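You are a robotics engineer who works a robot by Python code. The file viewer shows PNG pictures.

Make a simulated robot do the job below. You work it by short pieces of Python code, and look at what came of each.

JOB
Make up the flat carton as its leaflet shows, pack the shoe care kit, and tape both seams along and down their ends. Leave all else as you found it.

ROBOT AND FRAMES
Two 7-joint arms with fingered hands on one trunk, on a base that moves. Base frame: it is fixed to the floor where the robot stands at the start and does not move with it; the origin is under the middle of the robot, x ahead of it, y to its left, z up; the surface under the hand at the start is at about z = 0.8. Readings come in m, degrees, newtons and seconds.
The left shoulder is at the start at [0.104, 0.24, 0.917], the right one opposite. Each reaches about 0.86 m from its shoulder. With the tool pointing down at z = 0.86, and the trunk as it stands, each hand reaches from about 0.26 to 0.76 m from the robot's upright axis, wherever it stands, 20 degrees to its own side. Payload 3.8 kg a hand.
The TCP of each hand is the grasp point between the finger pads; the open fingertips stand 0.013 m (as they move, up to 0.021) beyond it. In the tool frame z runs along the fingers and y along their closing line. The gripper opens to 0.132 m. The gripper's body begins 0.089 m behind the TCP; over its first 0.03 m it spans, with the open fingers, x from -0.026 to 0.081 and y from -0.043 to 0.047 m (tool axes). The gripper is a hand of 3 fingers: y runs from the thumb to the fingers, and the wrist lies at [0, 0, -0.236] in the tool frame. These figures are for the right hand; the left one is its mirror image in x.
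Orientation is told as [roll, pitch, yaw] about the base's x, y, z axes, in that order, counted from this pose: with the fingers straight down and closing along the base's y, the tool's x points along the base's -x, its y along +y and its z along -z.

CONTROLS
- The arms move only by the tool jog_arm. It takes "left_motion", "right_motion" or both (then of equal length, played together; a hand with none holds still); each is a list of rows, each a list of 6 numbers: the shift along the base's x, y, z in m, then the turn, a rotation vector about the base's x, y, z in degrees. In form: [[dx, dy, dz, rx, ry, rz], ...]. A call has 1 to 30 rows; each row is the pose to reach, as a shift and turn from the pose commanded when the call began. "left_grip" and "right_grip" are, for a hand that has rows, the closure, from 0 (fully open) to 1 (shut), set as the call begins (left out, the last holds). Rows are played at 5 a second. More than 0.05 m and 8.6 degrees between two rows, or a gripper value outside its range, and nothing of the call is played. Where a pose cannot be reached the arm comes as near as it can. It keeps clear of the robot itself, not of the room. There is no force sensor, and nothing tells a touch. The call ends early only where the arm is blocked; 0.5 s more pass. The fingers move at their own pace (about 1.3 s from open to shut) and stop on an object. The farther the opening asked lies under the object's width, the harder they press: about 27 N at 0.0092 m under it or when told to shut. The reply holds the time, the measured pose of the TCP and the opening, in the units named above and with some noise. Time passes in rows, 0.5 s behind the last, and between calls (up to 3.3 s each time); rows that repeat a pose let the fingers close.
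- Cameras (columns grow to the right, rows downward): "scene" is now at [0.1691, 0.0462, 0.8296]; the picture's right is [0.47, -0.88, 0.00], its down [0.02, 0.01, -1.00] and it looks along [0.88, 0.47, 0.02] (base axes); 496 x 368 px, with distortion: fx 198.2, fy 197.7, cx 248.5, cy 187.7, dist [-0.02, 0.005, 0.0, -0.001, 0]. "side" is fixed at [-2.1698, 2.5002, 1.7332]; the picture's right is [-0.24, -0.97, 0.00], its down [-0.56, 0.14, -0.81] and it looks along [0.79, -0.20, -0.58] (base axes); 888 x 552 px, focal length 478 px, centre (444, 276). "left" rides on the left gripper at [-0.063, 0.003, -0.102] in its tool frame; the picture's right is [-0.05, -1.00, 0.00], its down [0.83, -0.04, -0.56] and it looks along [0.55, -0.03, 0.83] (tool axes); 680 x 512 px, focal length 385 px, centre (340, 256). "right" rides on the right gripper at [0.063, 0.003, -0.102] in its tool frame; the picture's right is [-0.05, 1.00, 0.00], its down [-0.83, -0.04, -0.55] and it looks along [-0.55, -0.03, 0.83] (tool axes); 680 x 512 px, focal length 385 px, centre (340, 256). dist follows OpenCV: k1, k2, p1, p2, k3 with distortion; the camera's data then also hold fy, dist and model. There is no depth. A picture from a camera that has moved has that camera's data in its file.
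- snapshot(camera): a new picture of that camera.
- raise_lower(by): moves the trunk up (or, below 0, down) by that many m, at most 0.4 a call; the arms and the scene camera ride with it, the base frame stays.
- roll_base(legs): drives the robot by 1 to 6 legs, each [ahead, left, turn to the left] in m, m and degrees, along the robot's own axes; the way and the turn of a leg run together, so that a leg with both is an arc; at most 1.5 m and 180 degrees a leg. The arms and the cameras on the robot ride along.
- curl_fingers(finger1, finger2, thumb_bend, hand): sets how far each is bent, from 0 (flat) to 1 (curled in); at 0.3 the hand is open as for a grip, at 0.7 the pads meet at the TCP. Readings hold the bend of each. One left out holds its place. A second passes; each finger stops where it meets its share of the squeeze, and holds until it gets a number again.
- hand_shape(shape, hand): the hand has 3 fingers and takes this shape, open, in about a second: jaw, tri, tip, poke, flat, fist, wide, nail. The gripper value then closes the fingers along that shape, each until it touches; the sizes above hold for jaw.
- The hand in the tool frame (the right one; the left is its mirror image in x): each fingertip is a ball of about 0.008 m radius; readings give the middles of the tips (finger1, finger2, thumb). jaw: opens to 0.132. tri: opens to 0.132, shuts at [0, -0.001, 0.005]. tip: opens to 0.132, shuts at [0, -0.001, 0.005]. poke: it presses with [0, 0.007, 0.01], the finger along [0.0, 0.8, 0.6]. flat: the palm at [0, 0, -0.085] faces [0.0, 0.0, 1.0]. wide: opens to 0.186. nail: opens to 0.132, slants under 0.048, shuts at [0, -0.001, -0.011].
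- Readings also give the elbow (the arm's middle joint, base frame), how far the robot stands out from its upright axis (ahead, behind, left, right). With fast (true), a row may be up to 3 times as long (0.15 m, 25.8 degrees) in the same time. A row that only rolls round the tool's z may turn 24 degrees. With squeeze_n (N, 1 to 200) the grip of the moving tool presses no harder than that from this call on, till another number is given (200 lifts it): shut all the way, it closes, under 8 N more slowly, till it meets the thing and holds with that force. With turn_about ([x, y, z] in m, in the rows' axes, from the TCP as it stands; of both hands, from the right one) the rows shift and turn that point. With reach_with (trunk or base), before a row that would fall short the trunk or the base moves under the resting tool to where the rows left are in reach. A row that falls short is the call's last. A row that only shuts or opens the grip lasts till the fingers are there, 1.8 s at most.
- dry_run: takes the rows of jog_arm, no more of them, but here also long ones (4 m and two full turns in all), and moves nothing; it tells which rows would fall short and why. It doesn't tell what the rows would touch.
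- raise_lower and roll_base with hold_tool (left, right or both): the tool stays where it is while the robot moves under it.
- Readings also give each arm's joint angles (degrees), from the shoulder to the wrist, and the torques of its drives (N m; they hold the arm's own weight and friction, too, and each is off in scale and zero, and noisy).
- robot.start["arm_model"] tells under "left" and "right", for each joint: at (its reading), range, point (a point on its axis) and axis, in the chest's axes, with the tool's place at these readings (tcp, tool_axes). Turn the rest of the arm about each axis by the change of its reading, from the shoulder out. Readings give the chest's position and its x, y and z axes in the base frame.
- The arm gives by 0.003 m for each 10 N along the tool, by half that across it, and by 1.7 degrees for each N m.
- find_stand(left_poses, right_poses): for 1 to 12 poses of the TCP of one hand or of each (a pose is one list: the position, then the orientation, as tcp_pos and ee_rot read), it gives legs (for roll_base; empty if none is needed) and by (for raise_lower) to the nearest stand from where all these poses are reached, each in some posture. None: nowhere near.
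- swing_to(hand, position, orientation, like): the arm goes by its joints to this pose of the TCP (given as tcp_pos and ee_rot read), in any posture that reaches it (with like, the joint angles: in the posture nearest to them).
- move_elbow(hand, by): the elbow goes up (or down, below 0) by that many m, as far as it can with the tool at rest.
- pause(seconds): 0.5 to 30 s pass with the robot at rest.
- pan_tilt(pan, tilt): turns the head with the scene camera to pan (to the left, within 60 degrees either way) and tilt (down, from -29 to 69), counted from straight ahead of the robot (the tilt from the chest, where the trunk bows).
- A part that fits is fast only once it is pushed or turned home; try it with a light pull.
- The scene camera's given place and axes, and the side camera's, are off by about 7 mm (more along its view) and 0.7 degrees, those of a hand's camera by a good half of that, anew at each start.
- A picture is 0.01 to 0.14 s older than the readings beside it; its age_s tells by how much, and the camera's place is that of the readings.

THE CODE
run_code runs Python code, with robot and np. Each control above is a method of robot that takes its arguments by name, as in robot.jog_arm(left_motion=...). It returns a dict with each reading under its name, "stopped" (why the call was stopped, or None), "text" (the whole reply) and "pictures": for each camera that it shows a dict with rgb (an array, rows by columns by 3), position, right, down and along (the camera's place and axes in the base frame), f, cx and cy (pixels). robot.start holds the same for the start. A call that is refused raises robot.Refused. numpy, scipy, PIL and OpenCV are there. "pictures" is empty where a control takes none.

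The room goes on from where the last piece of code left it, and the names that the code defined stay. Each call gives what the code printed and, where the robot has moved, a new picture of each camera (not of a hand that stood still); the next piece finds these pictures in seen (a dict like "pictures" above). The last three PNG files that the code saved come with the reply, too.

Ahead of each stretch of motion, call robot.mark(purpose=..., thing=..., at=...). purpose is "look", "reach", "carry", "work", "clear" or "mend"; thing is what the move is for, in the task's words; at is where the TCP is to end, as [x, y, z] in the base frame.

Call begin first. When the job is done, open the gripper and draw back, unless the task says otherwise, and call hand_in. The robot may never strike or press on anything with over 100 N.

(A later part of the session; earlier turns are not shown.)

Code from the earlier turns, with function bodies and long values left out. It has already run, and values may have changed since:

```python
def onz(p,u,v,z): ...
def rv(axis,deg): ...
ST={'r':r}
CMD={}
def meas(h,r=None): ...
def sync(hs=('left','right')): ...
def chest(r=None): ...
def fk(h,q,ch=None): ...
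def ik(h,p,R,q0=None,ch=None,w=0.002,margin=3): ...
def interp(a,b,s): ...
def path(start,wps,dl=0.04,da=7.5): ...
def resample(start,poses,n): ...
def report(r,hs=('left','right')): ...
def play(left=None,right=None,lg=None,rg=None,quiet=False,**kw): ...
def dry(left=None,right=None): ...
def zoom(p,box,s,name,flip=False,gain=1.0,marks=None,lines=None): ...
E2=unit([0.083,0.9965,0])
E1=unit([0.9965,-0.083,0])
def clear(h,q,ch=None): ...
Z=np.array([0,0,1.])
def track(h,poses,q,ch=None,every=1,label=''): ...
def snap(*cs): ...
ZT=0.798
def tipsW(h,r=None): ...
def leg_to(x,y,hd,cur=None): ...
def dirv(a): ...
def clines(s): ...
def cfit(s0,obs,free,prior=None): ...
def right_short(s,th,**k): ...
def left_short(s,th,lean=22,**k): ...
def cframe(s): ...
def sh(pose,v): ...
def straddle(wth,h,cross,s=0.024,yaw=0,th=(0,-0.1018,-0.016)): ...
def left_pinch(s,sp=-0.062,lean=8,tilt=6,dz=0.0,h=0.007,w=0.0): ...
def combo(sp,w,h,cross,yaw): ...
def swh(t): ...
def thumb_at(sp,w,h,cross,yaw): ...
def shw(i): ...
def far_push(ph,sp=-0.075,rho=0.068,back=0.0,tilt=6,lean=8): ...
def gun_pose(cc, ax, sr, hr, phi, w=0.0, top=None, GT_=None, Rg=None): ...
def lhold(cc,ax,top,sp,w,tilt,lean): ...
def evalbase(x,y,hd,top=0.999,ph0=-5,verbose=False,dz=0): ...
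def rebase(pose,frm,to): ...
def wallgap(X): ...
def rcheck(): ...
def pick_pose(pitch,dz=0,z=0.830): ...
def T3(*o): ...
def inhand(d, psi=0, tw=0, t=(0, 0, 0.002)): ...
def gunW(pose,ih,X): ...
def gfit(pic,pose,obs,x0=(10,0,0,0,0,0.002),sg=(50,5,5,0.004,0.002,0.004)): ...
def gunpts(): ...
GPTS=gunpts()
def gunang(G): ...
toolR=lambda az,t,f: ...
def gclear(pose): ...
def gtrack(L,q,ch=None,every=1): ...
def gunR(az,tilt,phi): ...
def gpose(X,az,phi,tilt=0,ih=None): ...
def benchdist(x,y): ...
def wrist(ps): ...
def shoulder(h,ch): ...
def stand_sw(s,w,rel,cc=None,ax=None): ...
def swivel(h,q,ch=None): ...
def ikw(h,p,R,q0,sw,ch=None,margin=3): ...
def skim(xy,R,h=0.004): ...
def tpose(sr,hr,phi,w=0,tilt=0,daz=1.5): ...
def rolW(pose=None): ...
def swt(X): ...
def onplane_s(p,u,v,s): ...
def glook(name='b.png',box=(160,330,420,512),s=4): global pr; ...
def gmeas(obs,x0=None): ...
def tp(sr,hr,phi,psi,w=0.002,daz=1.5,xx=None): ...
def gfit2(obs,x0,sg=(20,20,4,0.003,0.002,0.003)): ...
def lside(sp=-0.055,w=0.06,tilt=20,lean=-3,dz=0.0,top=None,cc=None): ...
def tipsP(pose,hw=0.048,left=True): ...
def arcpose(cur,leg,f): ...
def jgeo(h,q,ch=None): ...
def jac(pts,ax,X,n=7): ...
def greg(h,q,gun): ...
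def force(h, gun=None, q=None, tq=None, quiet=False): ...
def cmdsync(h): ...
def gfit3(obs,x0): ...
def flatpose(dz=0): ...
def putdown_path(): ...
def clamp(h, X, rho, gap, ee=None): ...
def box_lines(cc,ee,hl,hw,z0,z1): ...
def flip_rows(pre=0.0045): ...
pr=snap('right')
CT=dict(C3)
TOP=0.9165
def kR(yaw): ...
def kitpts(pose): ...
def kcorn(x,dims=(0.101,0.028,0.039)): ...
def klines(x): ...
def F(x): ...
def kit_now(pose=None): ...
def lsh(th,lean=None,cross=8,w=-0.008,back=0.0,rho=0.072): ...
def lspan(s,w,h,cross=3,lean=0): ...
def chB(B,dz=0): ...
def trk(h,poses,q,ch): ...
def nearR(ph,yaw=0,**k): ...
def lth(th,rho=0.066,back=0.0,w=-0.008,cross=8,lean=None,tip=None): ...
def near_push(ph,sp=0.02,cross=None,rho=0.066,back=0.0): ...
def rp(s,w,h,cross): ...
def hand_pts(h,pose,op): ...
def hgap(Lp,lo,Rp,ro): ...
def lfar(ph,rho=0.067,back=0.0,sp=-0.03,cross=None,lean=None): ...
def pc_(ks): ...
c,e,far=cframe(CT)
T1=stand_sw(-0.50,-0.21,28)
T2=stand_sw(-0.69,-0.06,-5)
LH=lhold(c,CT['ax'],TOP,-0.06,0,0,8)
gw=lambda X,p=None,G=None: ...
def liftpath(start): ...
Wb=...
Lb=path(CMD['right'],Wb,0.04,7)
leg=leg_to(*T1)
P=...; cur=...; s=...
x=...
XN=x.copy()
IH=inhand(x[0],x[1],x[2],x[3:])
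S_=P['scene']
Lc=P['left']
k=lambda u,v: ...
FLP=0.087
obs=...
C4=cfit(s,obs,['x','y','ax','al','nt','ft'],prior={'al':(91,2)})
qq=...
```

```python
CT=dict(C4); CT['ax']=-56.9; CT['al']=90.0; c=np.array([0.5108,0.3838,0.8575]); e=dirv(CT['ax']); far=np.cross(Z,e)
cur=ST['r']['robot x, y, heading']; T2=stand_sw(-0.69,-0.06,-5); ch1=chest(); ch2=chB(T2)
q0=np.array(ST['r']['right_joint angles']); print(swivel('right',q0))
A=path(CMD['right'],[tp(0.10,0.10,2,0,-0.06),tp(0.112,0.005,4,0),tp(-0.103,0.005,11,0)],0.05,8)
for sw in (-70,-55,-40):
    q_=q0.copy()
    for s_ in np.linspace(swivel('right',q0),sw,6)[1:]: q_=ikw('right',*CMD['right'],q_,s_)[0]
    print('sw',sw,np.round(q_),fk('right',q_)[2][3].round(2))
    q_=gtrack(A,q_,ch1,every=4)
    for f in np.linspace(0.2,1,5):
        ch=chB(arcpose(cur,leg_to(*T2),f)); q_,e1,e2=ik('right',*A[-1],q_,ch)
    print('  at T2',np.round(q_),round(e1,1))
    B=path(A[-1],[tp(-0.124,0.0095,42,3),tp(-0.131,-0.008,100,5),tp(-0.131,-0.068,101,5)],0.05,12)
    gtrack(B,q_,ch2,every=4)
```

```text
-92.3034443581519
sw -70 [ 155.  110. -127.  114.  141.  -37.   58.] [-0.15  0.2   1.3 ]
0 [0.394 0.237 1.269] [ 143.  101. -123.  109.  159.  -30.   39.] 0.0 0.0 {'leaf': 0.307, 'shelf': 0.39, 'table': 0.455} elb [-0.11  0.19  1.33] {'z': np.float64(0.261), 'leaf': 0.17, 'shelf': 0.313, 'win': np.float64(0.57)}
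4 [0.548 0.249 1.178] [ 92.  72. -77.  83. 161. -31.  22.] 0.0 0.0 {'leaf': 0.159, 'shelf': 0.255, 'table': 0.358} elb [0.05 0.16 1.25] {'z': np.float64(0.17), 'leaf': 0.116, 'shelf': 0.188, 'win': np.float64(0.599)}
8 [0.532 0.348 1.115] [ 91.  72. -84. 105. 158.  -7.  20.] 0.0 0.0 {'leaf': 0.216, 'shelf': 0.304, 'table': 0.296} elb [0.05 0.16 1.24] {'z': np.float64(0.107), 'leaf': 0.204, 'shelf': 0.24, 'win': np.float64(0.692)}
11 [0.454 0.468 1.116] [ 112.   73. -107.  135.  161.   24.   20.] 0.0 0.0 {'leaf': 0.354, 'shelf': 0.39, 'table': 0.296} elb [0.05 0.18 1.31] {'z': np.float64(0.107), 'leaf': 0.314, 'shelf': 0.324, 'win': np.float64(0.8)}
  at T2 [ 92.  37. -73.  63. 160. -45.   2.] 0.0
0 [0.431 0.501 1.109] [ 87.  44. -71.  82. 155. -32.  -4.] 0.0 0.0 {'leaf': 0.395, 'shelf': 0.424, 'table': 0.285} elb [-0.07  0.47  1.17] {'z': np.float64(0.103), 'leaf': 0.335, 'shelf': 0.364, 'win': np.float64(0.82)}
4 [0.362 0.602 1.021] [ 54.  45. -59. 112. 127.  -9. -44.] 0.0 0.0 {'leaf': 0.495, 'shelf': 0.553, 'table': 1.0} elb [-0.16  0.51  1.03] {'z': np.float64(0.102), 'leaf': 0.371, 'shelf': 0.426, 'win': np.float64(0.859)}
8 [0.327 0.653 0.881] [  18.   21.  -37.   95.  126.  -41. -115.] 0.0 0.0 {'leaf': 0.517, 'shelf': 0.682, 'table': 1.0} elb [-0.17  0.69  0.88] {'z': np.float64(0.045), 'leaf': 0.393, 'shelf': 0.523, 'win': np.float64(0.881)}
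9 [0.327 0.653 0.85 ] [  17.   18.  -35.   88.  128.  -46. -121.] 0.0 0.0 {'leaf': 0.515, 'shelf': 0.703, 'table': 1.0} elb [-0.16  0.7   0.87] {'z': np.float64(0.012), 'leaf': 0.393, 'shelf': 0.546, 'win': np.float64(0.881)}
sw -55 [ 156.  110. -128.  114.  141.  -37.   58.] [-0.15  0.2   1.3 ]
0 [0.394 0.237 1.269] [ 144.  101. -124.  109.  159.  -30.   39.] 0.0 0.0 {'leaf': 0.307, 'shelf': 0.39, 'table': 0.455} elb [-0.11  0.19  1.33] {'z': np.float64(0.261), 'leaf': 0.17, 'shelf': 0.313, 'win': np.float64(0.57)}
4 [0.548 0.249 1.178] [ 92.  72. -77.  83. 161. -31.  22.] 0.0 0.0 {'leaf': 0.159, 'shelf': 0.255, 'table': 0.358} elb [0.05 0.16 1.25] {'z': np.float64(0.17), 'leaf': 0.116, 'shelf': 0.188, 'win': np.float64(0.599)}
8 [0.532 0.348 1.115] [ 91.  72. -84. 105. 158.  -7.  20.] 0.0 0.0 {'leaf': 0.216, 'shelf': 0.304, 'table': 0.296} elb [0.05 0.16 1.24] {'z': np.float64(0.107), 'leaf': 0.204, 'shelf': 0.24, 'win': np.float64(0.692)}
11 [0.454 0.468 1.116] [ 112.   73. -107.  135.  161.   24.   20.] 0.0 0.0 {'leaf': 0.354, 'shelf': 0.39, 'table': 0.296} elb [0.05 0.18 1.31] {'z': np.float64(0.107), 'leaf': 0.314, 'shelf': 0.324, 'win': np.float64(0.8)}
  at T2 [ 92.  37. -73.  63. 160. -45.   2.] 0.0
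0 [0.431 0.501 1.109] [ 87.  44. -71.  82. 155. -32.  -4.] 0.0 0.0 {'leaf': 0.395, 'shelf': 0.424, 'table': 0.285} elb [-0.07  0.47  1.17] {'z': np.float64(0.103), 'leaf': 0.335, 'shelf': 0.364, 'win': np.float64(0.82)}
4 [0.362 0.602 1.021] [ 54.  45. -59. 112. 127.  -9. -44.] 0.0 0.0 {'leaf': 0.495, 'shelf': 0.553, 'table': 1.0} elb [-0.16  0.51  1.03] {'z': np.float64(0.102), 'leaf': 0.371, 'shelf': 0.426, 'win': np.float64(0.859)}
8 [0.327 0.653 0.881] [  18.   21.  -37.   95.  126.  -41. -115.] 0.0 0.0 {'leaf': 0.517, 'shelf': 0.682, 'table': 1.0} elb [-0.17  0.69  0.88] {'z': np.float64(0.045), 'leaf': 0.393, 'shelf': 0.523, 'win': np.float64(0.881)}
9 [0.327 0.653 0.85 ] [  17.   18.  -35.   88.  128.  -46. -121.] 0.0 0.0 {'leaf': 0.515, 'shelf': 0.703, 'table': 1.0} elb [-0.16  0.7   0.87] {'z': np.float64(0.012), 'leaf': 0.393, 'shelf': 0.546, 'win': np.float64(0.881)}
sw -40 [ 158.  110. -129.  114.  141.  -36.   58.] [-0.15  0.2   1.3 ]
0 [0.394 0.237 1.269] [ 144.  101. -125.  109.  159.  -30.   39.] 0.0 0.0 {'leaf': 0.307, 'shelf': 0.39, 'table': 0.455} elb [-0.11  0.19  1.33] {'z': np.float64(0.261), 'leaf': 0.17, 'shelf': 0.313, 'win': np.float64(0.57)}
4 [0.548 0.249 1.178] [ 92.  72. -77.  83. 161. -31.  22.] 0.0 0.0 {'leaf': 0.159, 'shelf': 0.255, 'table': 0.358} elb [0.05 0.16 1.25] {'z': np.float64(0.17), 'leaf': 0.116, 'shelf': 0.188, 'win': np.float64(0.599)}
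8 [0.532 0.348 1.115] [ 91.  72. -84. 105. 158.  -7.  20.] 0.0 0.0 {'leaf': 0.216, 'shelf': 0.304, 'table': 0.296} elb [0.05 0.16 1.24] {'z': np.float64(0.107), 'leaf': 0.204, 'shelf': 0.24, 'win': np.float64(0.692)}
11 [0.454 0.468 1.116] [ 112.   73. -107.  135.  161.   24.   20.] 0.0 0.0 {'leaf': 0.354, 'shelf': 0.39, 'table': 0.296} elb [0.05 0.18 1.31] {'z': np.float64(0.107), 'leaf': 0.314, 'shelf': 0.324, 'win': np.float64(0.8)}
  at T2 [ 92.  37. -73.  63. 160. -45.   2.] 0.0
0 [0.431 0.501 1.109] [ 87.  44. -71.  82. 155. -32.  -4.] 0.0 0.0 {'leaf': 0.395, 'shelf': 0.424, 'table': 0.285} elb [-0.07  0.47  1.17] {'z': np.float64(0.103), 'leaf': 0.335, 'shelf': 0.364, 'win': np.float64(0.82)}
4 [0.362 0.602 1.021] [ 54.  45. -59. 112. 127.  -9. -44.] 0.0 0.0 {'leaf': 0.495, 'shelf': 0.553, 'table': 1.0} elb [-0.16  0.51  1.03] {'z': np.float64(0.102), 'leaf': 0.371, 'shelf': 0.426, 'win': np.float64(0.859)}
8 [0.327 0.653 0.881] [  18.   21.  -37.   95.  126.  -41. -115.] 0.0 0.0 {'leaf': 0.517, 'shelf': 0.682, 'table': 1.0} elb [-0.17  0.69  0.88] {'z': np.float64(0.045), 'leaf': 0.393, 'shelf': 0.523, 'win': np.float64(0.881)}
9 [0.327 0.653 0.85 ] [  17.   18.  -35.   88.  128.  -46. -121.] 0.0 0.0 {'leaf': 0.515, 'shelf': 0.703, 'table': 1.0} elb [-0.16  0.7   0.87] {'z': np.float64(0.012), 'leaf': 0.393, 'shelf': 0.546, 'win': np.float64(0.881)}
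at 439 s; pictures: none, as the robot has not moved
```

```python
HOV=tp(0.112,0.03,4,1.2)
A0_=path(CMD['right'],[tp(0.095,0.10,2,1.2,-0.06),HOV],0.04,7); m,qh=trk('right',A0_,q0,ch1); print(np.round(qh),swivel('right',qh),fk('right',qh)[2][3].round(2),m)
A=path(HOV,[tp(0.112,0.005,4,0),tp(-0.103,0.005,11,0)],0.05,8)
for sw in (-75,-60,-45):
    q_=qh.copy()
    for s_ in np.linspace(swivel('right',qh),sw,6)[1:]: q_=ikw('right',*HOV,q_,s_)[0]
    print('sw',sw,np.round(q_),fk('right',q_)[2][3].round(2))
    q_=gtrack(A,q_,ch1,every=3)
    for f in np.linspace(0.2,1,5):
        ch=chB(arcpose(cur,leg_to(*T2),f)); q_,e1,e2=ik('right',*A[-1],q_,ch)
    print('  at T2',np.round(q_),round(e1,1))
    B=path(A[-1],[tp(-0.124,0.0095,42,3),tp(-0.131,-0.008,100,5),tp(-0.131,-0.068,101,5)],0.05,12)
    print(trk('right',B,q_,ch2))
X=gunW(B[-1],IH,GPTS); on=((X-np.array([0.375,0.528,0]))@E1>-0.01)&((X-np.array([0.375,0.528,0]))@E2<0.01); print('lowest over bench',X[on][:,2].min()-ZT,[swt(x_) for x_ in X[np.argsort(X[:,2])[:3]]])
```

```text
[ 76.  60. -54.  79. 130. -34.  37.] -80.78673588041448 [0.09 0.17 1.17] {'err': 0, 'leaf': 0.142, 'shelf': 0.238, 'jm': 24}
sw -75 [ 73.  58. -47.  79. 123. -37.  41.] [0.09 0.17 1.15]
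0 [0.585 0.268 1.115] [ 70.  57. -46.  79. 123. -36.  39.] 0.0 0.0 {'leaf': 0.129, 'shelf': 0.249, 'table': 0.295} elb [0.09 0.17 1.14] {'z': np.float64(0.107), 'leaf': 0.151, 'shelf': 0.189, 'win': np.float64(0.62)}
3 [0.506 0.388 1.116] [ 67.  68. -52. 116.  77. -21.  91.] 0.0 0.0 {'leaf': 0.262, 'shelf': 0.332, 'table': 0.296} elb [0.03 0.16 1.16] {'z': np.float64(0.106), 'leaf': 0.239, 'shelf': 0.267, 'win': np.float64(0.728)}
5 [0.454 0.468 1.116] [ 57.  60. -40. 134.  47. -38. 114.] 0.0 0.0 {'leaf': 0.354, 'shelf': 0.39, 'table': 0.296} elb [0.04 0.17 1.1 ] {'z': np.float64(0.107), 'leaf': 0.314, 'shelf': 0.324, 'win': np.float64(0.8)}
  at T2 [ 76.  25. -35.  63. 115. -59.  22.] 0.0
({'err': 0, 'leaf': 0.395, 'shelf': 0.424, 'jm': 33}, array([  13.3351,   10.6846,  -26.3329,   87.5156,  115.0318,  -53.4972, -115.1673]))
sw -60 [ 66.  51. -30.  79. 107. -46.  47.] [0.1  0.19 1.11]
0 [0.585 0.268 1.115] [ 63.  50. -30.  78. 107. -45.  45.] 0.0 0.0 {'leaf': 0.129, 'shelf': 0.249, 'table': 0.295} elb [0.1  0.19 1.09] {'z': np.float64(0.107), 'leaf': 0.151, 'shelf': 0.189, 'win': np.float64(0.62)}
3 [0.506 0.388 1.116] [ 54.  57. -32. 115.  76. -35.  83.] 0.0 0.0 {'leaf': 0.262, 'shelf': 0.332, 'table': 0.296} elb [0.04 0.17 1.08] {'z': np.float64(0.106), 'leaf': 0.239, 'shelf': 0.267, 'win': np.float64(0.728)}
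5 [0.454 0.468 1.116] [ 49.  51. -29. 133.  52. -47. 103.] 0.0 0.0 {'leaf': 0.354, 'shelf': 0.39, 'table': 0.296} elb [0.05 0.19 1.04] {'z': np.float64(0.107), 'leaf': 0.314, 'shelf': 0.324, 'win': np.float64(0.8)}
  at T2 [ 75.  22. -28.  62. 107. -63.  23.] 0.0
({'err': 0, 'leaf': 0.395, 'shelf': 0.424, 'jm': 32}, array([  12.5048,    8.8235,  -24.138 ,   87.4628,  112.2686,  -55.5243, -114.0833]))
sw -45 [ 62.  42. -17.  79.  94. -56.  49.] [0.12 0.21 1.07]
0 [0.585 0.268 1.115] [ 60.  41. -17.  78.  94. -55.  48.] 0.0 0.0 {'leaf': 0.129, 'shelf': 0.249, 'table': 0.295} elb [0.12 0.21 1.06] {'z': np.float64(0.107), 'leaf': 0.151, 'shelf': 0.189, 'win': np.float64(0.62)}
3 [0.506 0.388 1.116] [ 48.  44. -18. 115.  72. -50.  77.] 0.0 0.0 {'leaf': 0.262, 'shelf': 0.332, 'table': 0.296} elb [0.06 0.21 1.02] {'z': np.float64(0.106), 'leaf': 0.239, 'shelf': 0.267, 'win': np.float64(0.728)}
5 [0.454 0.468 1.116] [ 44.  40. -20. 133.  54. -58.  93.] 0.0 0.0 {'leaf': 0.344, 'shelf': 0.39, 'table': 0.296} elb [0.06 0.23 0.99] {'z': np.float64(0.107), 'leaf': 0.314, 'shelf': 0.324, 'win': np.float64(0.8)}
  at T2 [ 73.  18. -20.  62.  99. -68.  24.] 0.0
({'err': 0, 'leaf': 0.395, 'shelf': 0.424, 'jm': 29}, array([  11.5033,    6.3065,  -21.2482,   87.3977,  108.7635,  -58.2727, -112.863 ]))
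lowest over bench 0.05257883721538381 [array([-0.4268, -0.0201, -0.1064]), array([-0.4274,  0.0098, -0.1064]), array([-0.4003, -0.0196, -0.0995])]
at 439 s; pictures: none, as the robot has not moved
```

```python
LH=lhold(c,CT['ax'],TOP,-0.06,0,0,8)
Ll=path(CMD['left'],[sh(LH,Z*0.075+far*0.003)],0.035,5)+[sh(LH,Z*z+far*w_) for z,w_ in ((0.056,0.003),(0.04,0.002),(0.026,0.001),(0.014,0),(0.005,0),(-0.002,0),(-0.005,0))]
Lr=path(CMD['right'],[tp(0.06,0.14,1,1.2,-0.13),tp(0.105,0.10,2,1.2,-0.04)],0.04,7)+[tp(0.112,0.075,3,1.2,-0.008),tp(0.112,0.05,4,1.2),HOV]
print(len(Ll),len(Lr)); Ll=Ll+[Ll[-1]]*max(0,len(Lr)-len(Ll)); Lr=resample(CMD['right'],Lr,len(Ll)) if len(Lr)<len(Ll) else Lr
gtrack(Lr,q0,every=3); t=dry(left=Ll,right=Lr); print(t[:30])
if t.startswith('every'):
    robot.mark(purpose='work',thing='long flaps of the carton (left); tape gun to the seam (right)',at=[float(v) for v in Ll[-1][0]])
    r=play(left=Ll,right=Lr); rcheck(); print([swt(t) for t in tipsW('left')]); force('left'); force('right')
    glook(box=(200,300,500,512),s=3.4); Lc=snap('left')['left']; zoom(Lc,(130,0,560,512),2,'a.png',gain=1.5,lines=[[np.r_[c[:2],TOP]+e*a_+far*b_ for a_,b_ in ((-0.12,0),(0.121,0),(0.121,0.086),(0.121,-0.086))]])
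```

```text
9 9
0 [0.383 0.235 1.275] [ 75. 102. -46. 108. 143. -38.  54.] 0.0 0.0 {'leaf': 0.317, 'shelf': 0.399, 'table': 0.461} elb [-0.11  0.18  1.28] {'z': np.float64(0.268), 'leaf': 0.178, 'shelf': 0.321, 'win': np.float64(0.567)}
3 [0.484 0.236 1.235] [ 78.  79. -49.  90. 140. -41.  43.] 0.0 0.0 {'leaf': 0.22, 'shelf': 0.302, 'table': 0.416} elb [-0.    0.15  1.23] {'z': np.float64(0.228), 'leaf': 0.116, 'shelf': 0.24, 'win': np.float64(0.581)}
6 [0.578 0.26  1.184] [ 81.  63. -55.  78. 133. -37.  40.] 0.0 0.0 {'leaf': 0.165, 'shelf': 0.227, 'table': 0.365} elb [0.08 0.17 1.2 ] {'z': np.float64(0.177), 'leaf': 0.14, 'shelf': 0.16, 'win': np.float64(0.611)}
8 [0.585 0.268 1.14 ] [ 77.  61. -55.  79. 132. -33.  36.] 0.0 0.0 {'leaf': 0.142, 'shelf': 0.238, 'table': 0.32} elb [0.09 0.17 1.17] {'z': np.float64(0.132), 'leaf': 0.148, 'shelf': 0.175, 'win': np.float64(0.618)}
every row is in reach
left fin
left tcp [0.4798 0.4342 0.9315] rpy [-0.2, 8.0, 122.8] err mm [1.8 0.1 7. ] deg 0.3 w 0.0665 
   q [107.7, 31.1, -96.0, 86.4, -82.2, 65.2, 138.4] elb [0.4974, 0.7409, 1.256] tq [13.02, 1.31, 3.54, 0.82, 0.32, -0.1, 0.04]
right tcp [0.5851 0.2682 1.1415] rpy [17.9, 73.3, -133.1] err mm [ 0.3 -0.1  1.6] deg 0.2 w 0.0192 
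   q [76.3, 60.4, -53.8, 78.9, 130.9, -33.9, 36.5] elb [0.0872, 0.1715, 1.1664] tq [17.97, 7.68, 9.85, 0.98, 0.64, 1.32, -0.06]
t 442.4 stopped None {} chest [0.0569, 0.7018, 1.1798] base [0.0706, 0.695, -29.8]
clear {'leaf': 0.143, 'shelf': 0.238, 'table': 0.323} elbow wall gap 0.559
[array([-0.0706, -0.0374,  0.0092]), array([-0.0473, -0.0411,  0.0116]), array([-0.0583,  0.0445,  0.0108])]
left force s,w,z [ 0.5  1.8 11.8]
right force s,w,z [-0.4  0.2 -0.7]
roller (old hold) [0.1117 0.0026 0.0317] tips [[0.0115, 0.0151, 0.0053], [-0.0124, 0.0139, 0.0057], [0.0004, -0.0182, 0.003]] w 0.0192
at 442 s; pictures: scene, right, left, side, b.png, a.png
```

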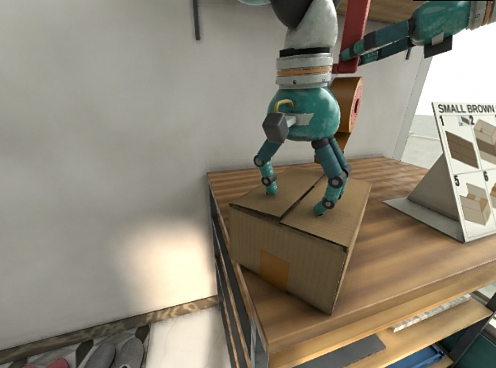

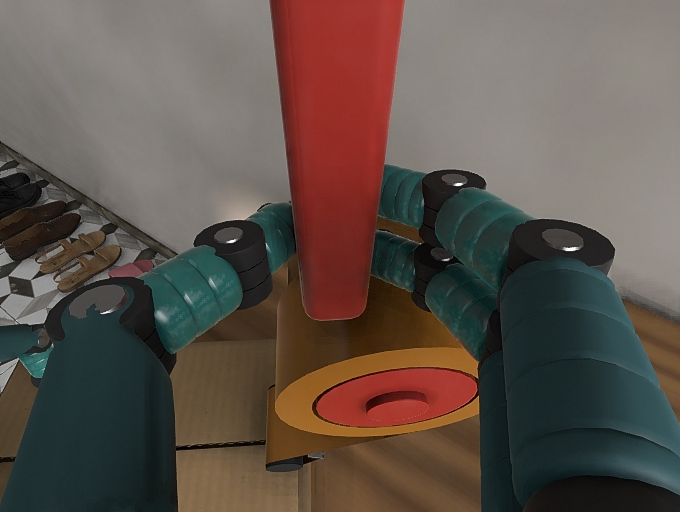

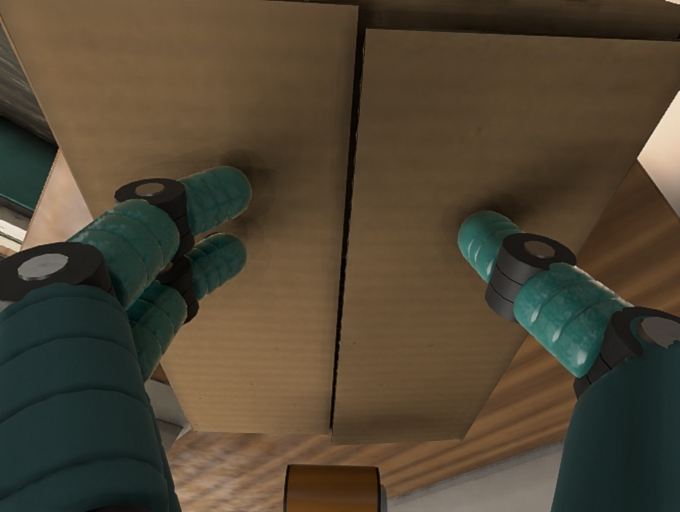

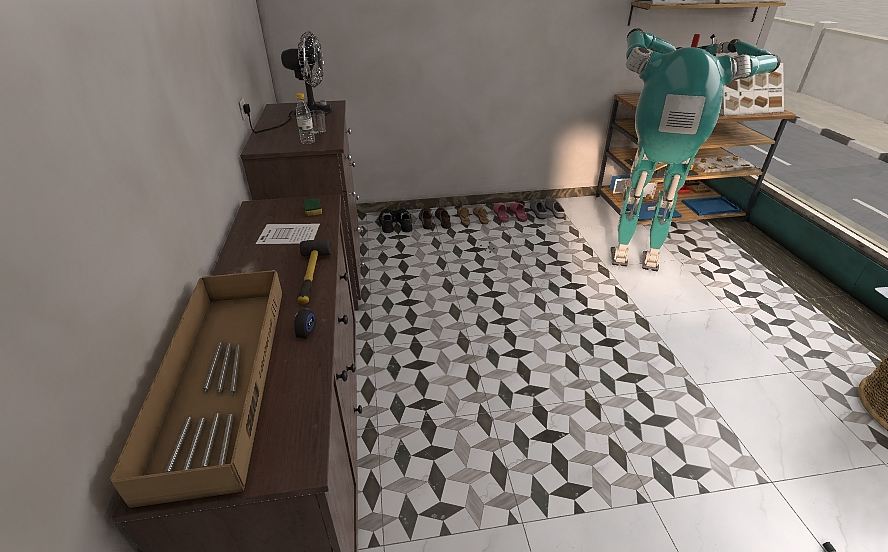

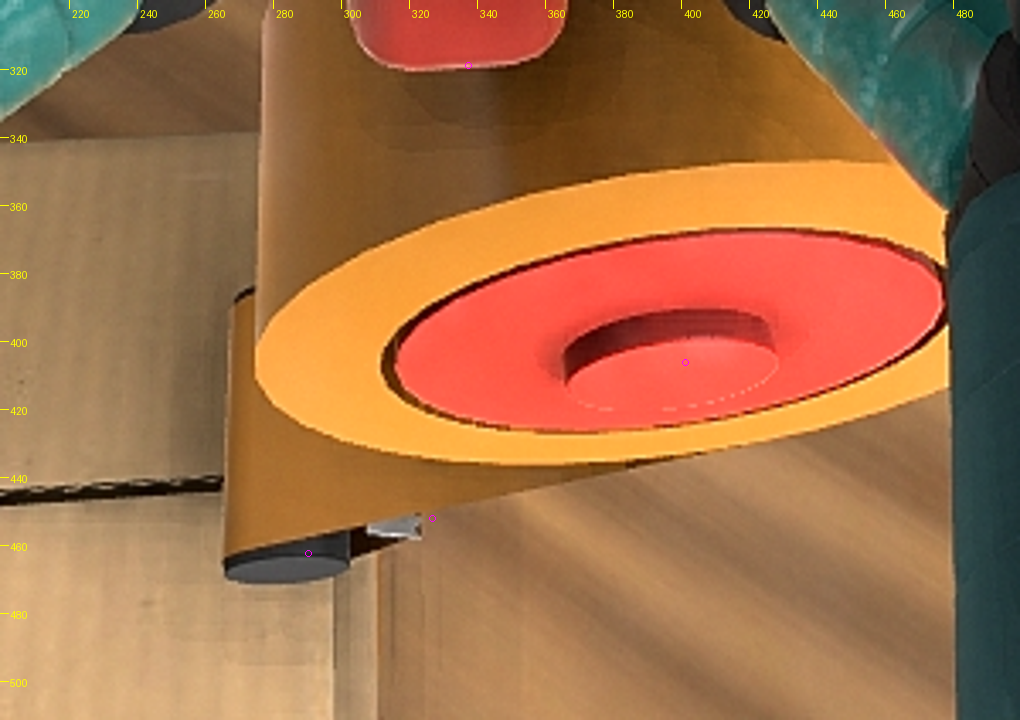

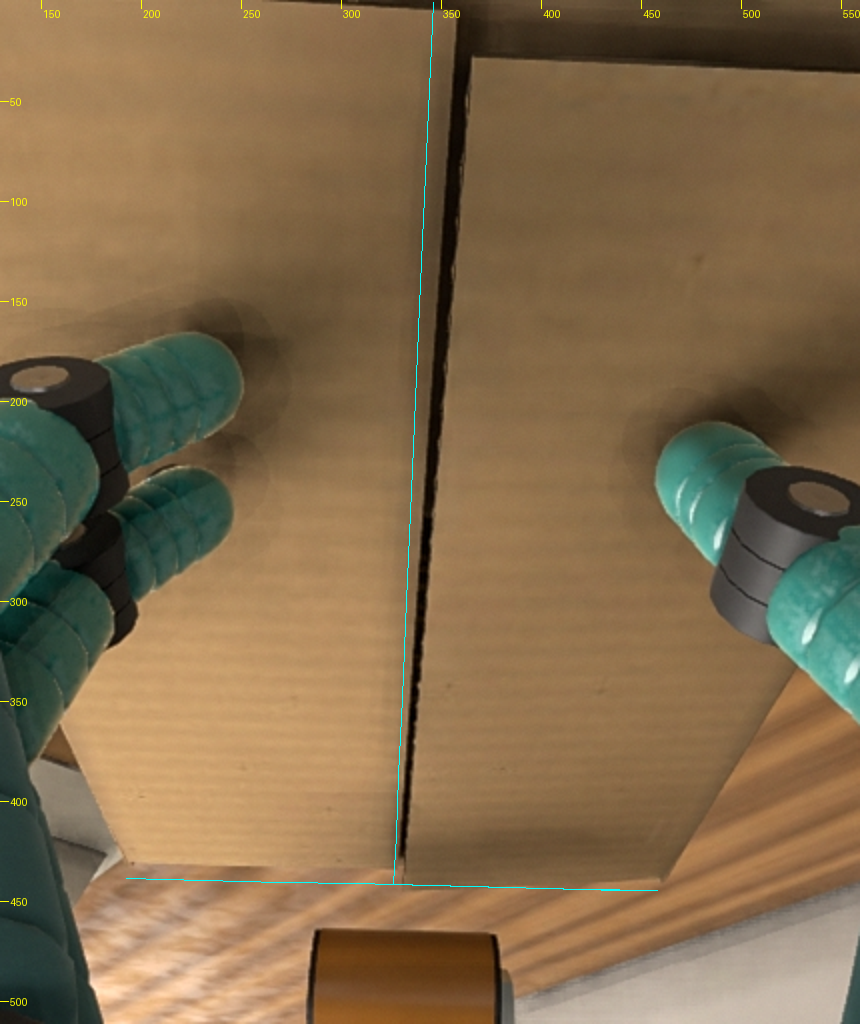

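```python
for nm,(u,v,z) in dict(seam_n=(357,40,0.9175),seam_mid=(342,250,0.9175),seam_f=(329,425,0.9175),nend_n=(357,6,0.9175),nend_f=(366,29,0.921),fend_n=(327,433,0.9175),fend_f=(333,442,0.921),cornN=(194,431,0.9165),cornF=(462,439,0.9165)).items(): print(nm,swt(onz(Lc,u,v,z)))
for nm,(u,v,z) in dict(seam=(200,447,0.9175),seam2=(264,443,0.9175),fend_n=(297.5,490,0.9175),crease=(311,490,0.914),faredge=(240,339,0.9165)).items(): print('R',nm,swt(onz(pr,u,v,z)))
x=gfit2([(pr,'hub',(397,409.5)),(pr,'rol',(283.7,467)),(pr,'hf',(334,319.5)),(pr,'bld',(323,457.5))],XN,sg=(20,20,4,0.002,0.002,0.002)); XN=x.copy(); IH=inhand(x[0],x[1],x[2],x[3:])
rw=rolW(); print('roller ends from left cam',[swt(onplane_s(Lc,u,v,swt(rw)[0])) for u,v in ((283.5,500),(380.5,502),(330,465))])
```

```text
seam_n [-0.1122  0.003   0.001 ]
seam_mid [-0.0448  0.0024  0.001 ]
seam_f [0.0945 0.001  0.001 ]
nend_n [-0.1192  0.0025  0.001 ]
nend_f [-0.1154  0.0047  0.0045]
fend_n [0.1056 0.     0.001 ]
fend_f [0.11   0.004  0.0045]
cornN [ 0.1095 -0.0827  0.    ]
cornF [0.1119 0.0862 0.    ]
R seam [ 0.044  -0.0013  0.001 ]
R seam2 [ 0.0909 -0.0015  0.001 ]
R fend_n [ 0.1158 -0.0337  0.001 ]
R crease [ 0.1252 -0.0338 -0.0025]
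R faredge [0.0649 0.0867 0.    ]
[15.3375  1.9845  4.5122 -0.0019 -0.0025  0.0044] res [ 0.2  0.3  1.1  0.5  0.1 -0.1 -1.3 -0.6] roller [ 0.1084 -0.0003  0.032 ] [34.2  0.8  3. ]
roller ends from left cam [array([ 0.1084, -0.0229,  0.037 ]), array([0.1084, 0.031 , 0.0371]), array([0.1084, 0.0024, 0.0184])]
at 442 s; pictures: none, as the robot has not moved
```

```python
robot.mark(purpose='work',thing='tape the top seam',at=[float(v) for v in tp(0.025,0.004,8,2,-0.001,0.3)[0]])
r=robot.move_elbow(hand='right',by=-0.10); ST['r']=r; report(r,['right']); cmdsync('right')
PSI0=XN[1]
L=[tp(0.109,0.022,6,PSI0,-0.001,0.3),tp(0.109,0.013,8,PSI0,-0.001,0.3),tp(0.108,0.007,8,PSI0,-0.001,0.3),tp(0.106,0.003,8,PSI0,-0.001,0.3)]
La_=sh(CMD['left'],-Z*0.004); La_=(La_[0],rv(e,-1.0)@La_[1]); print([swt(La_[0]+La_[1]@np.array(t)) for t in ST['r']['left_fingertips']])
Ll=[interp(CMD['left'],La_,0.5),La_,La_,La_]
r=play(left=Ll,right=L); print([swt(t) for t in tipsW('left')]); force('left'); force('right')
glook(box=(200,300,500,512),s=3.4); Lc=snap('left')['left']; zoom(Lc,(230,330,430,512),5,'a.png',gain=1.5)
```

```text
right tcp [0.5836 0.2687 1.1434] rpy [18.0, 73.3, -133.0] err mm [-1.2  0.4  3.5] deg 0.2 w 0.0192 
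   q [61.9, 41.4, -15.0, 78.2, 92.9, -57.1, 49.5] elb [0.1199, 0.2123, 1.0711] tq [17.55, 7.74, 7.59, 5.12, 0.76, 1.51, -0.03]
t 444.1 stopped None {} chest [0.0568, 0.7016, 1.1797] base [0.0705, 0.695, -29.8]
right cmd-meas mm [ 0.9 -0.1 -2.1] cmd-oldcmd [-0.3  0.3  1.4]
[array([-0.0707, -0.0434, -0.0021]), array([-0.0471, -0.0383,  0.0008]), array([-0.0594,  0.0428, -0.0011])]
left tcp [0.4791 0.4335 0.9299] rpy [1.2, 8.3, 123.1] err mm [ 1.1 -0.6  9.4] deg 0.4 w 0.0667 
   q [106.8, 31.6, -95.6, 86.3, -81.9, 64.3, 137.7] elb [0.5, 0.7461, 1.252] tq [11.16, 0.68, 1.1, 0.86, 0.22, 0.4, 0.04]
right tcp [0.5708 0.2806 1.1207] rpy [37.0, 72.5, -115.5] err mm [-0.5 -1.5  6.5] deg 0.7 w 0.0193 
   q [55.4, 41.4, -14.8, 86.1, 89.5, -51.7, 47.8] elb [0.1007, 0.2115, 1.0442] tq [10.76, 6.3, 2.86, 2.11, -0.23, -0.51, -0.13]
t 445.3 stopped None {} chest [0.0569, 0.7024, 1.1792] base [0.0706, 0.695, -29.8]
[array([-0.0709, -0.041 ,  0.0096]), array([-0.0471, -0.0402,  0.0112]), array([-0.058 ,  0.0434,  0.0096])]
left force s,w,z [ 0.8  0.2 16.7]
right force s,w,z [ 0.1 -0.1 10. ]
roller (old hold) [ 0.1088 -0.0005  0.0094] tips [[0.0115, 0.0151, 0.0053], [-0.0123, 0.0147, 0.0043], [0.0004, -0.0182, 0.003]] w 0.0193
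at 445 s; pictures: scene, right, side, b.png, a.png
```

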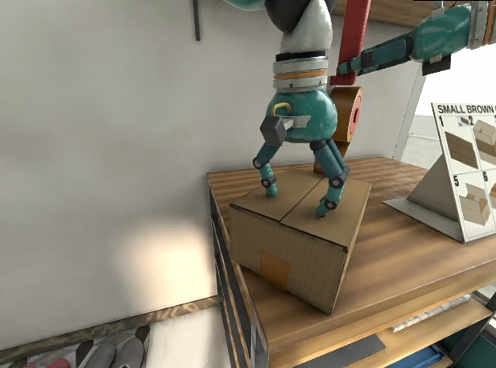

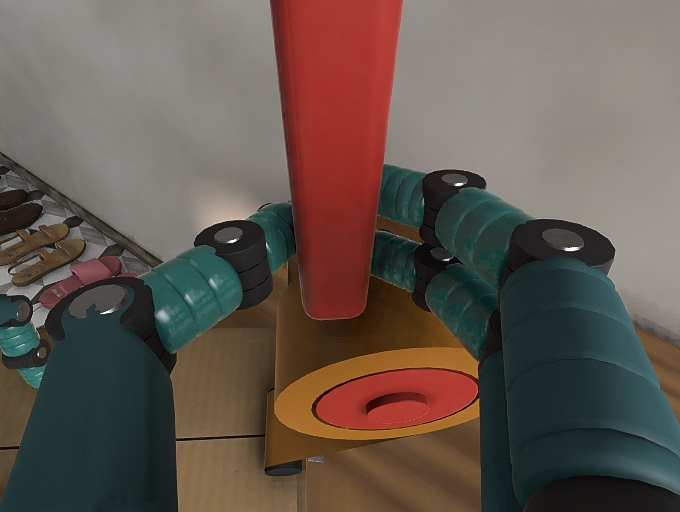

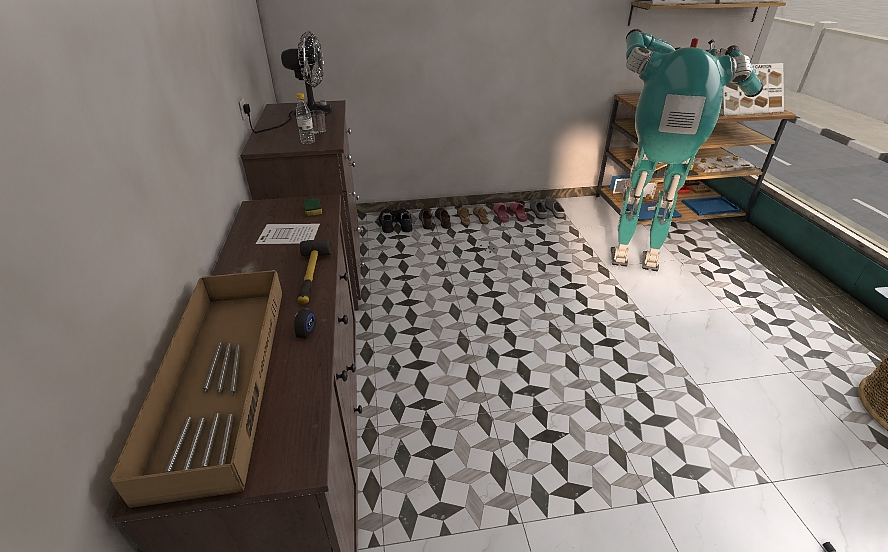

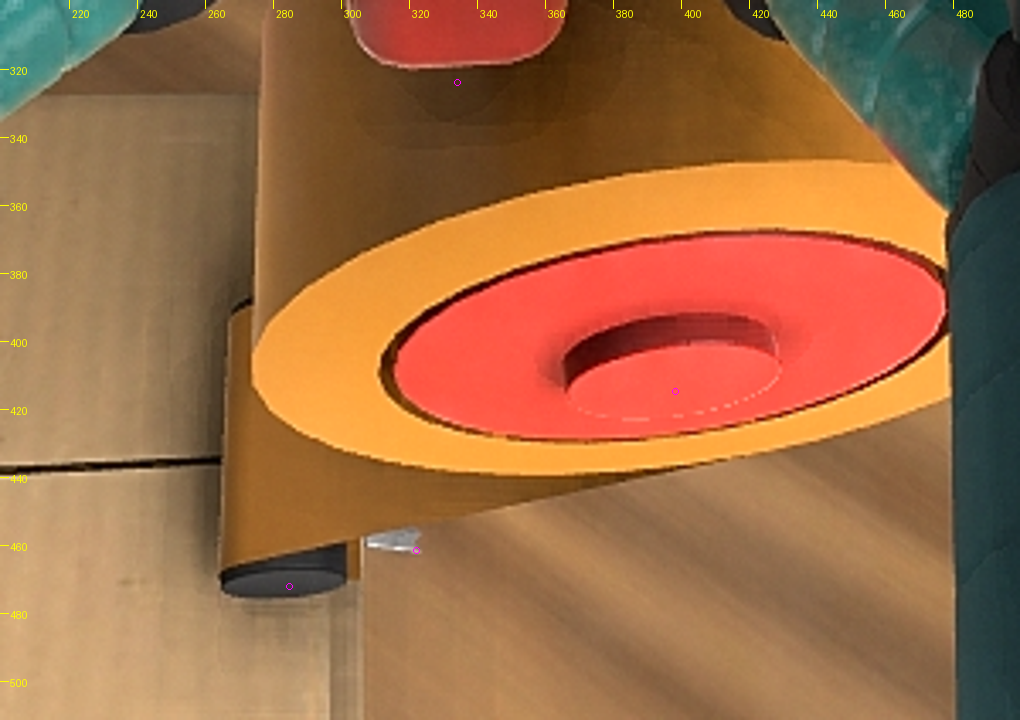

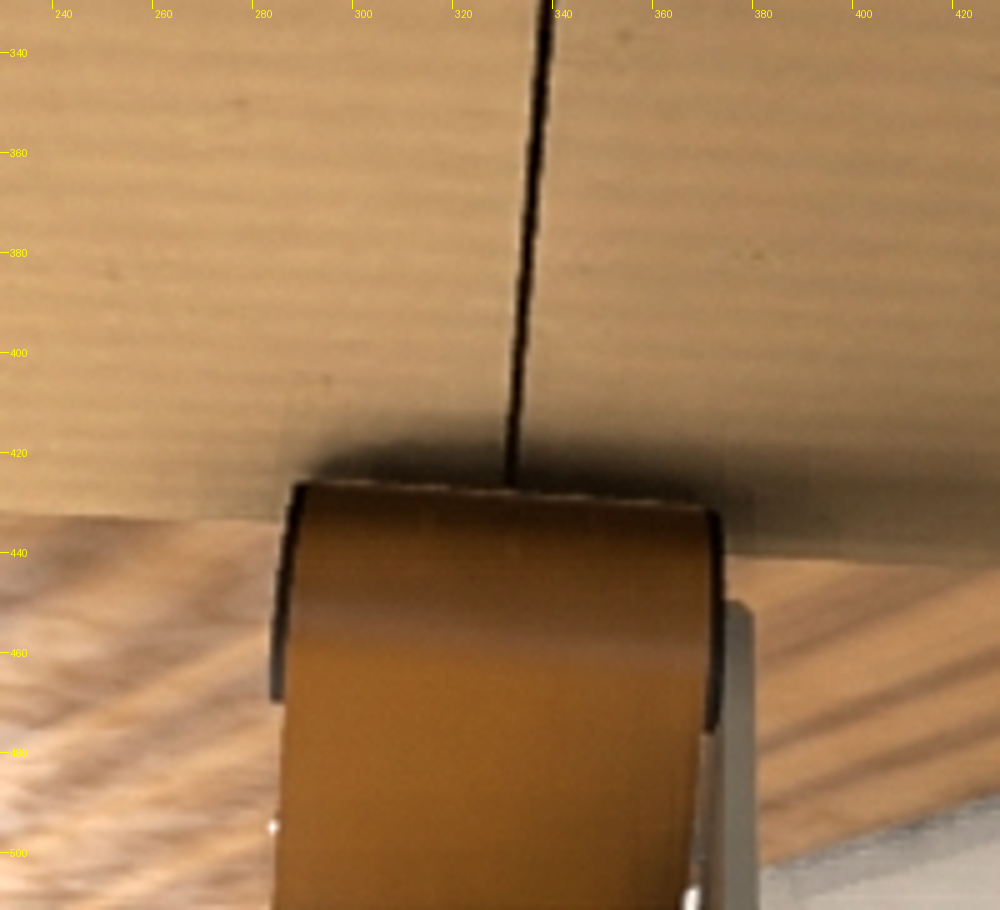

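```python
L=path(CMD['right'],[tp(0.02,0.003,7,PSI0,0.0,0.3)],0.0125,3)
print(len(L),hgap(meas('left'),0.068,L[-1],0.02)); t=dry(right=L); print(t[:30])
if t.startswith('every'):
    r=play(right=L); force('left'); force('right')
    glook(box=(200,330,500,512),s=3.4); Lc=snap('left')['left']; zoom(Lc,(200,250,500,512),3.4,'a.png',gain=1.5)
```

```text
7 0.038
every row is in reach
right fi
right tcp [0.5262 0.3513 1.1201] rpy [36.5, 72.6, -116.3] err mm [-0.8 -0.6  6.1] deg 1.5 w 0.0196 
   q [48.8, 43.9, -16.5, 106.7, 77.1, -48.7, 67.2] elb [0.069, 0.2093, 1.0251] tq [8.25, 6.41, 2.11, 1.19, 0.24, -1.1, 0.07]
t 447.1 stopped None {} chest [0.0571, 0.7022, 1.1789] base [0.0706, 0.695, -29.8]
left force s,w,z [ 0.4  0.1 15.6]
right force s,w,z [ 1.3  0.4 11.4]
roller (old hold) [0.0246 0.0009 0.0089] tips [[0.0117, 0.0144, 0.0045], [-0.0116, 0.0148, 0.0036], [0.0004, -0.0182, 0.003]] w 0.0196
at 447 s; pictures: scene, right, side, b.png, a.png
```

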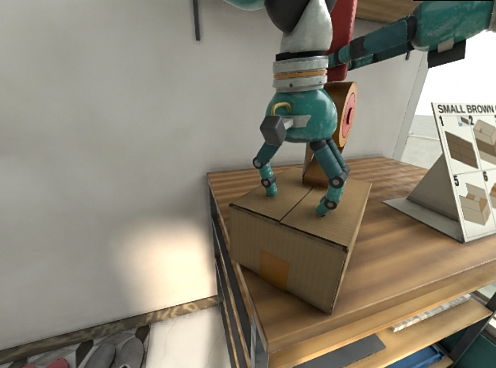

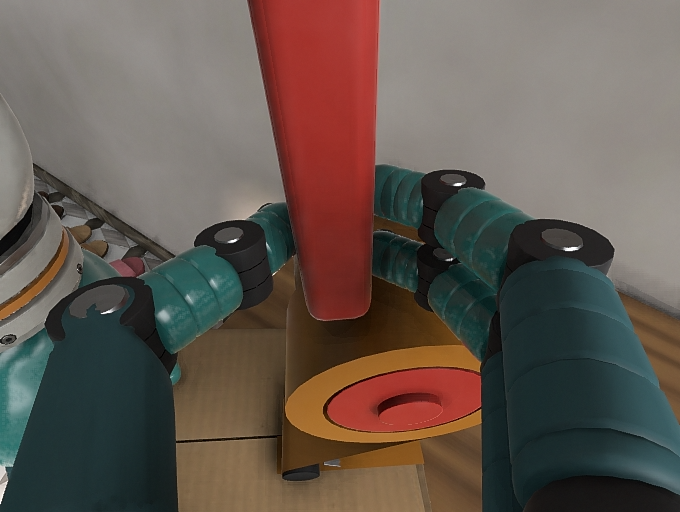

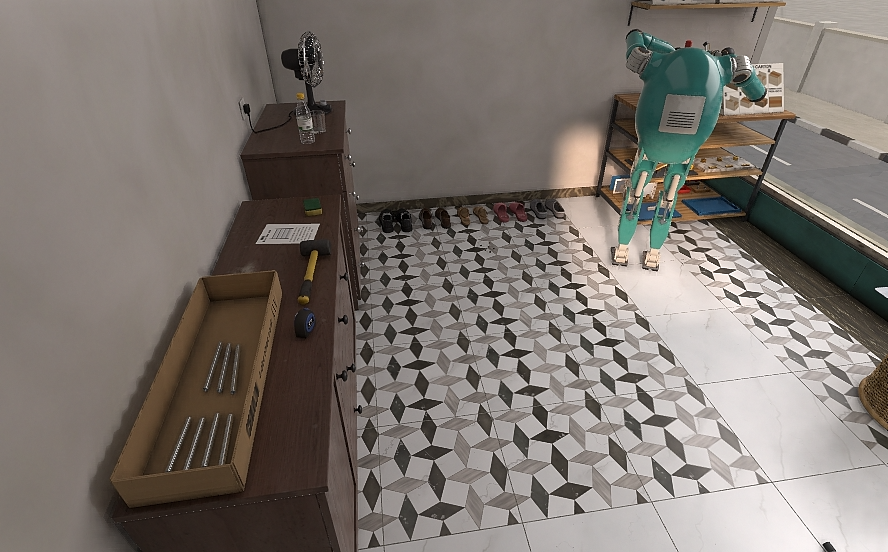

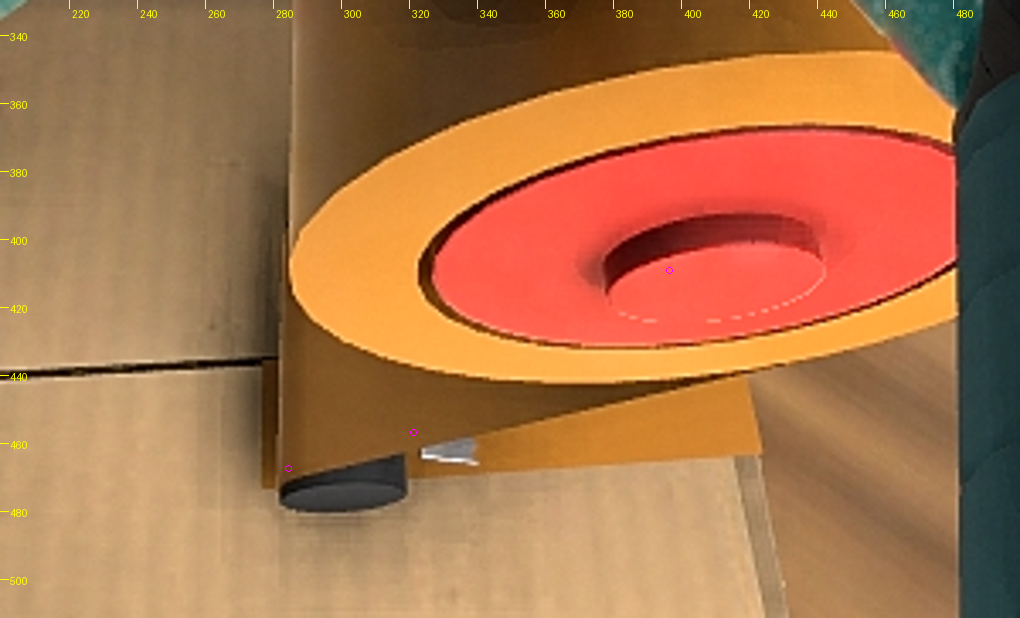

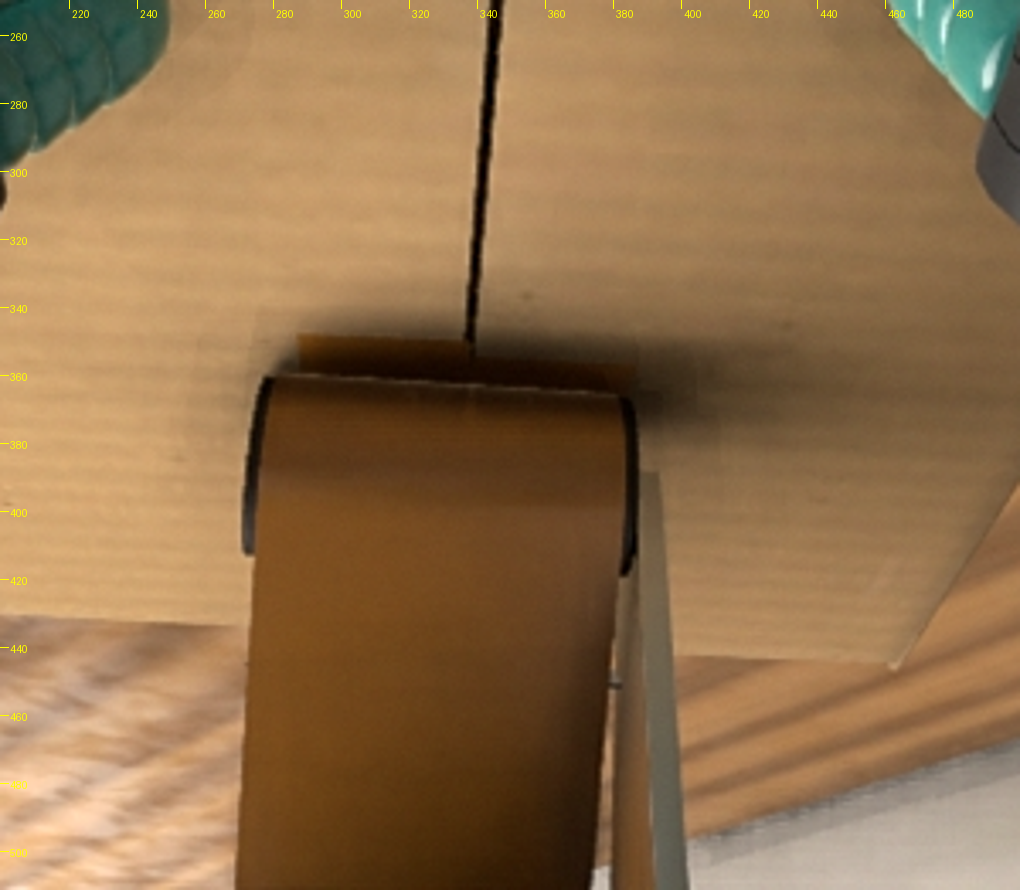

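```python
x=gfit3([(pr,'hub',(410,412)),(pr,'rol',(300.5,475.5)),(pr,'hf',(340,319.5)),(pr,'bld',(340,465.5))],XN); IHc=inhand(x[0],x[1],x[2],x[3:])
for nm,(u,v,z) in dict(seam=(200,440,0.9175),seam2=(275,436,0.9175),tape_n0=(277,473,0.9175),tape_n1=(423,463,0.9175)).items(): print('R',nm,swt(onz(pr,u,v,z)))
LS=lside(sp=-0.06,w=0.064,lean=-3,dz=-0.007)
a=sh(CMD['left'],Z*0.018); Ll=[a]+path(a,[(sh(LS,Z*0.022)[0]-far*0.02-e*0.006,interp(a,LS,0.55)[1]),sh(LS,Z*0.02)],0.03,8.3)+[sh(LS,Z*0.008),LS]
def gungap(Lp,op,Rp,ih):
    A,ra=hand_pts('left',Lp,op); X=gunW(Rp,ih,GPTS); return round(float((np.linalg.norm(A[:,None]-X[None],axis=2)-ra[:,None]).min()),3)
print([gungap(p,0.068,meas('right'),IHc) for p in Ll],[hgap(p,0.068,meas('right'),0.02) for p in Ll],len(Ll))
print([swt(LS[0]+LS[1]@np.array(t)) for t in ST['r']['left_fingertips']])
Lr=path(CMD['right'],[tp(-0.02,0.003,7,PSI0,0.002,0.3),tp(-0.105,0.003,11,PSI0,0.003,0.3)],0.0125,3)
print([gungap(LS,0.068,p,IHc) for p in Lr],[hgap(LS,0.068,p,0.02) for p in Lr]); print(dry(left=Ll+[LS]*len(Lr),right=[CMD['right']]*len(Ll)+Lr)[:200])
```

```text
[13.8042 -1.2256  4.5703 -0.0021 -0.0015  0.0043] res [ 0.5  0.3  1.3  0.8 -0.5 -0.2 -1.6 -0.9] roller [ 0.0359 -0.0053  0.0088] [32.9  1.2 11.4]
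R seam [-0.0321 -0.0021  0.001 ]
R seam2 [ 0.0183 -0.0022  0.001 ]
R tape_n0 [ 0.02   -0.0255  0.001 ]
R tape_n1 [ 0.1213 -0.0258  0.001 ]
[0.054, 0.056, 0.058, 0.062, 0.066, 0.07, 0.071, 0.07, 0.067, 0.064, 0.061, 0.058, 0.056, 0.053, 0.051] [0.037, 0.045, 0.053, 0.06, 0.066, 0.073, 0.079, 0.086, 0.089, 0.091, 0.092, 0.093, 0.094, 0.097, 0.099] 15
[array([-0.1016,  0.0754,  0.0025]), array([-0.1009,  0.0524,  0.0089]), array([-0.0173,  0.0619,  0.0028])]
[0.044, 0.038, 0.033, 0.029, 0.029, 0.029, 0.029, 0.031, 0.029, 0.022, 0.019, 0.018] [0.091, 0.086, 0.082, 0.078, 0.075, 0.073, 0.072, 0.073, 0.075, 0.075, 0.077, 0.08]
every row is in reach
left fingertips at the last pose, as now bent (base frame): [[0.518, 0.511, 0.919], [0.499, 0.498, 0.926], [0.554, 0.433, 0.92]]
right fingertips at the last pose, as now bent (b
at 447 s; pictures: scene, side
```

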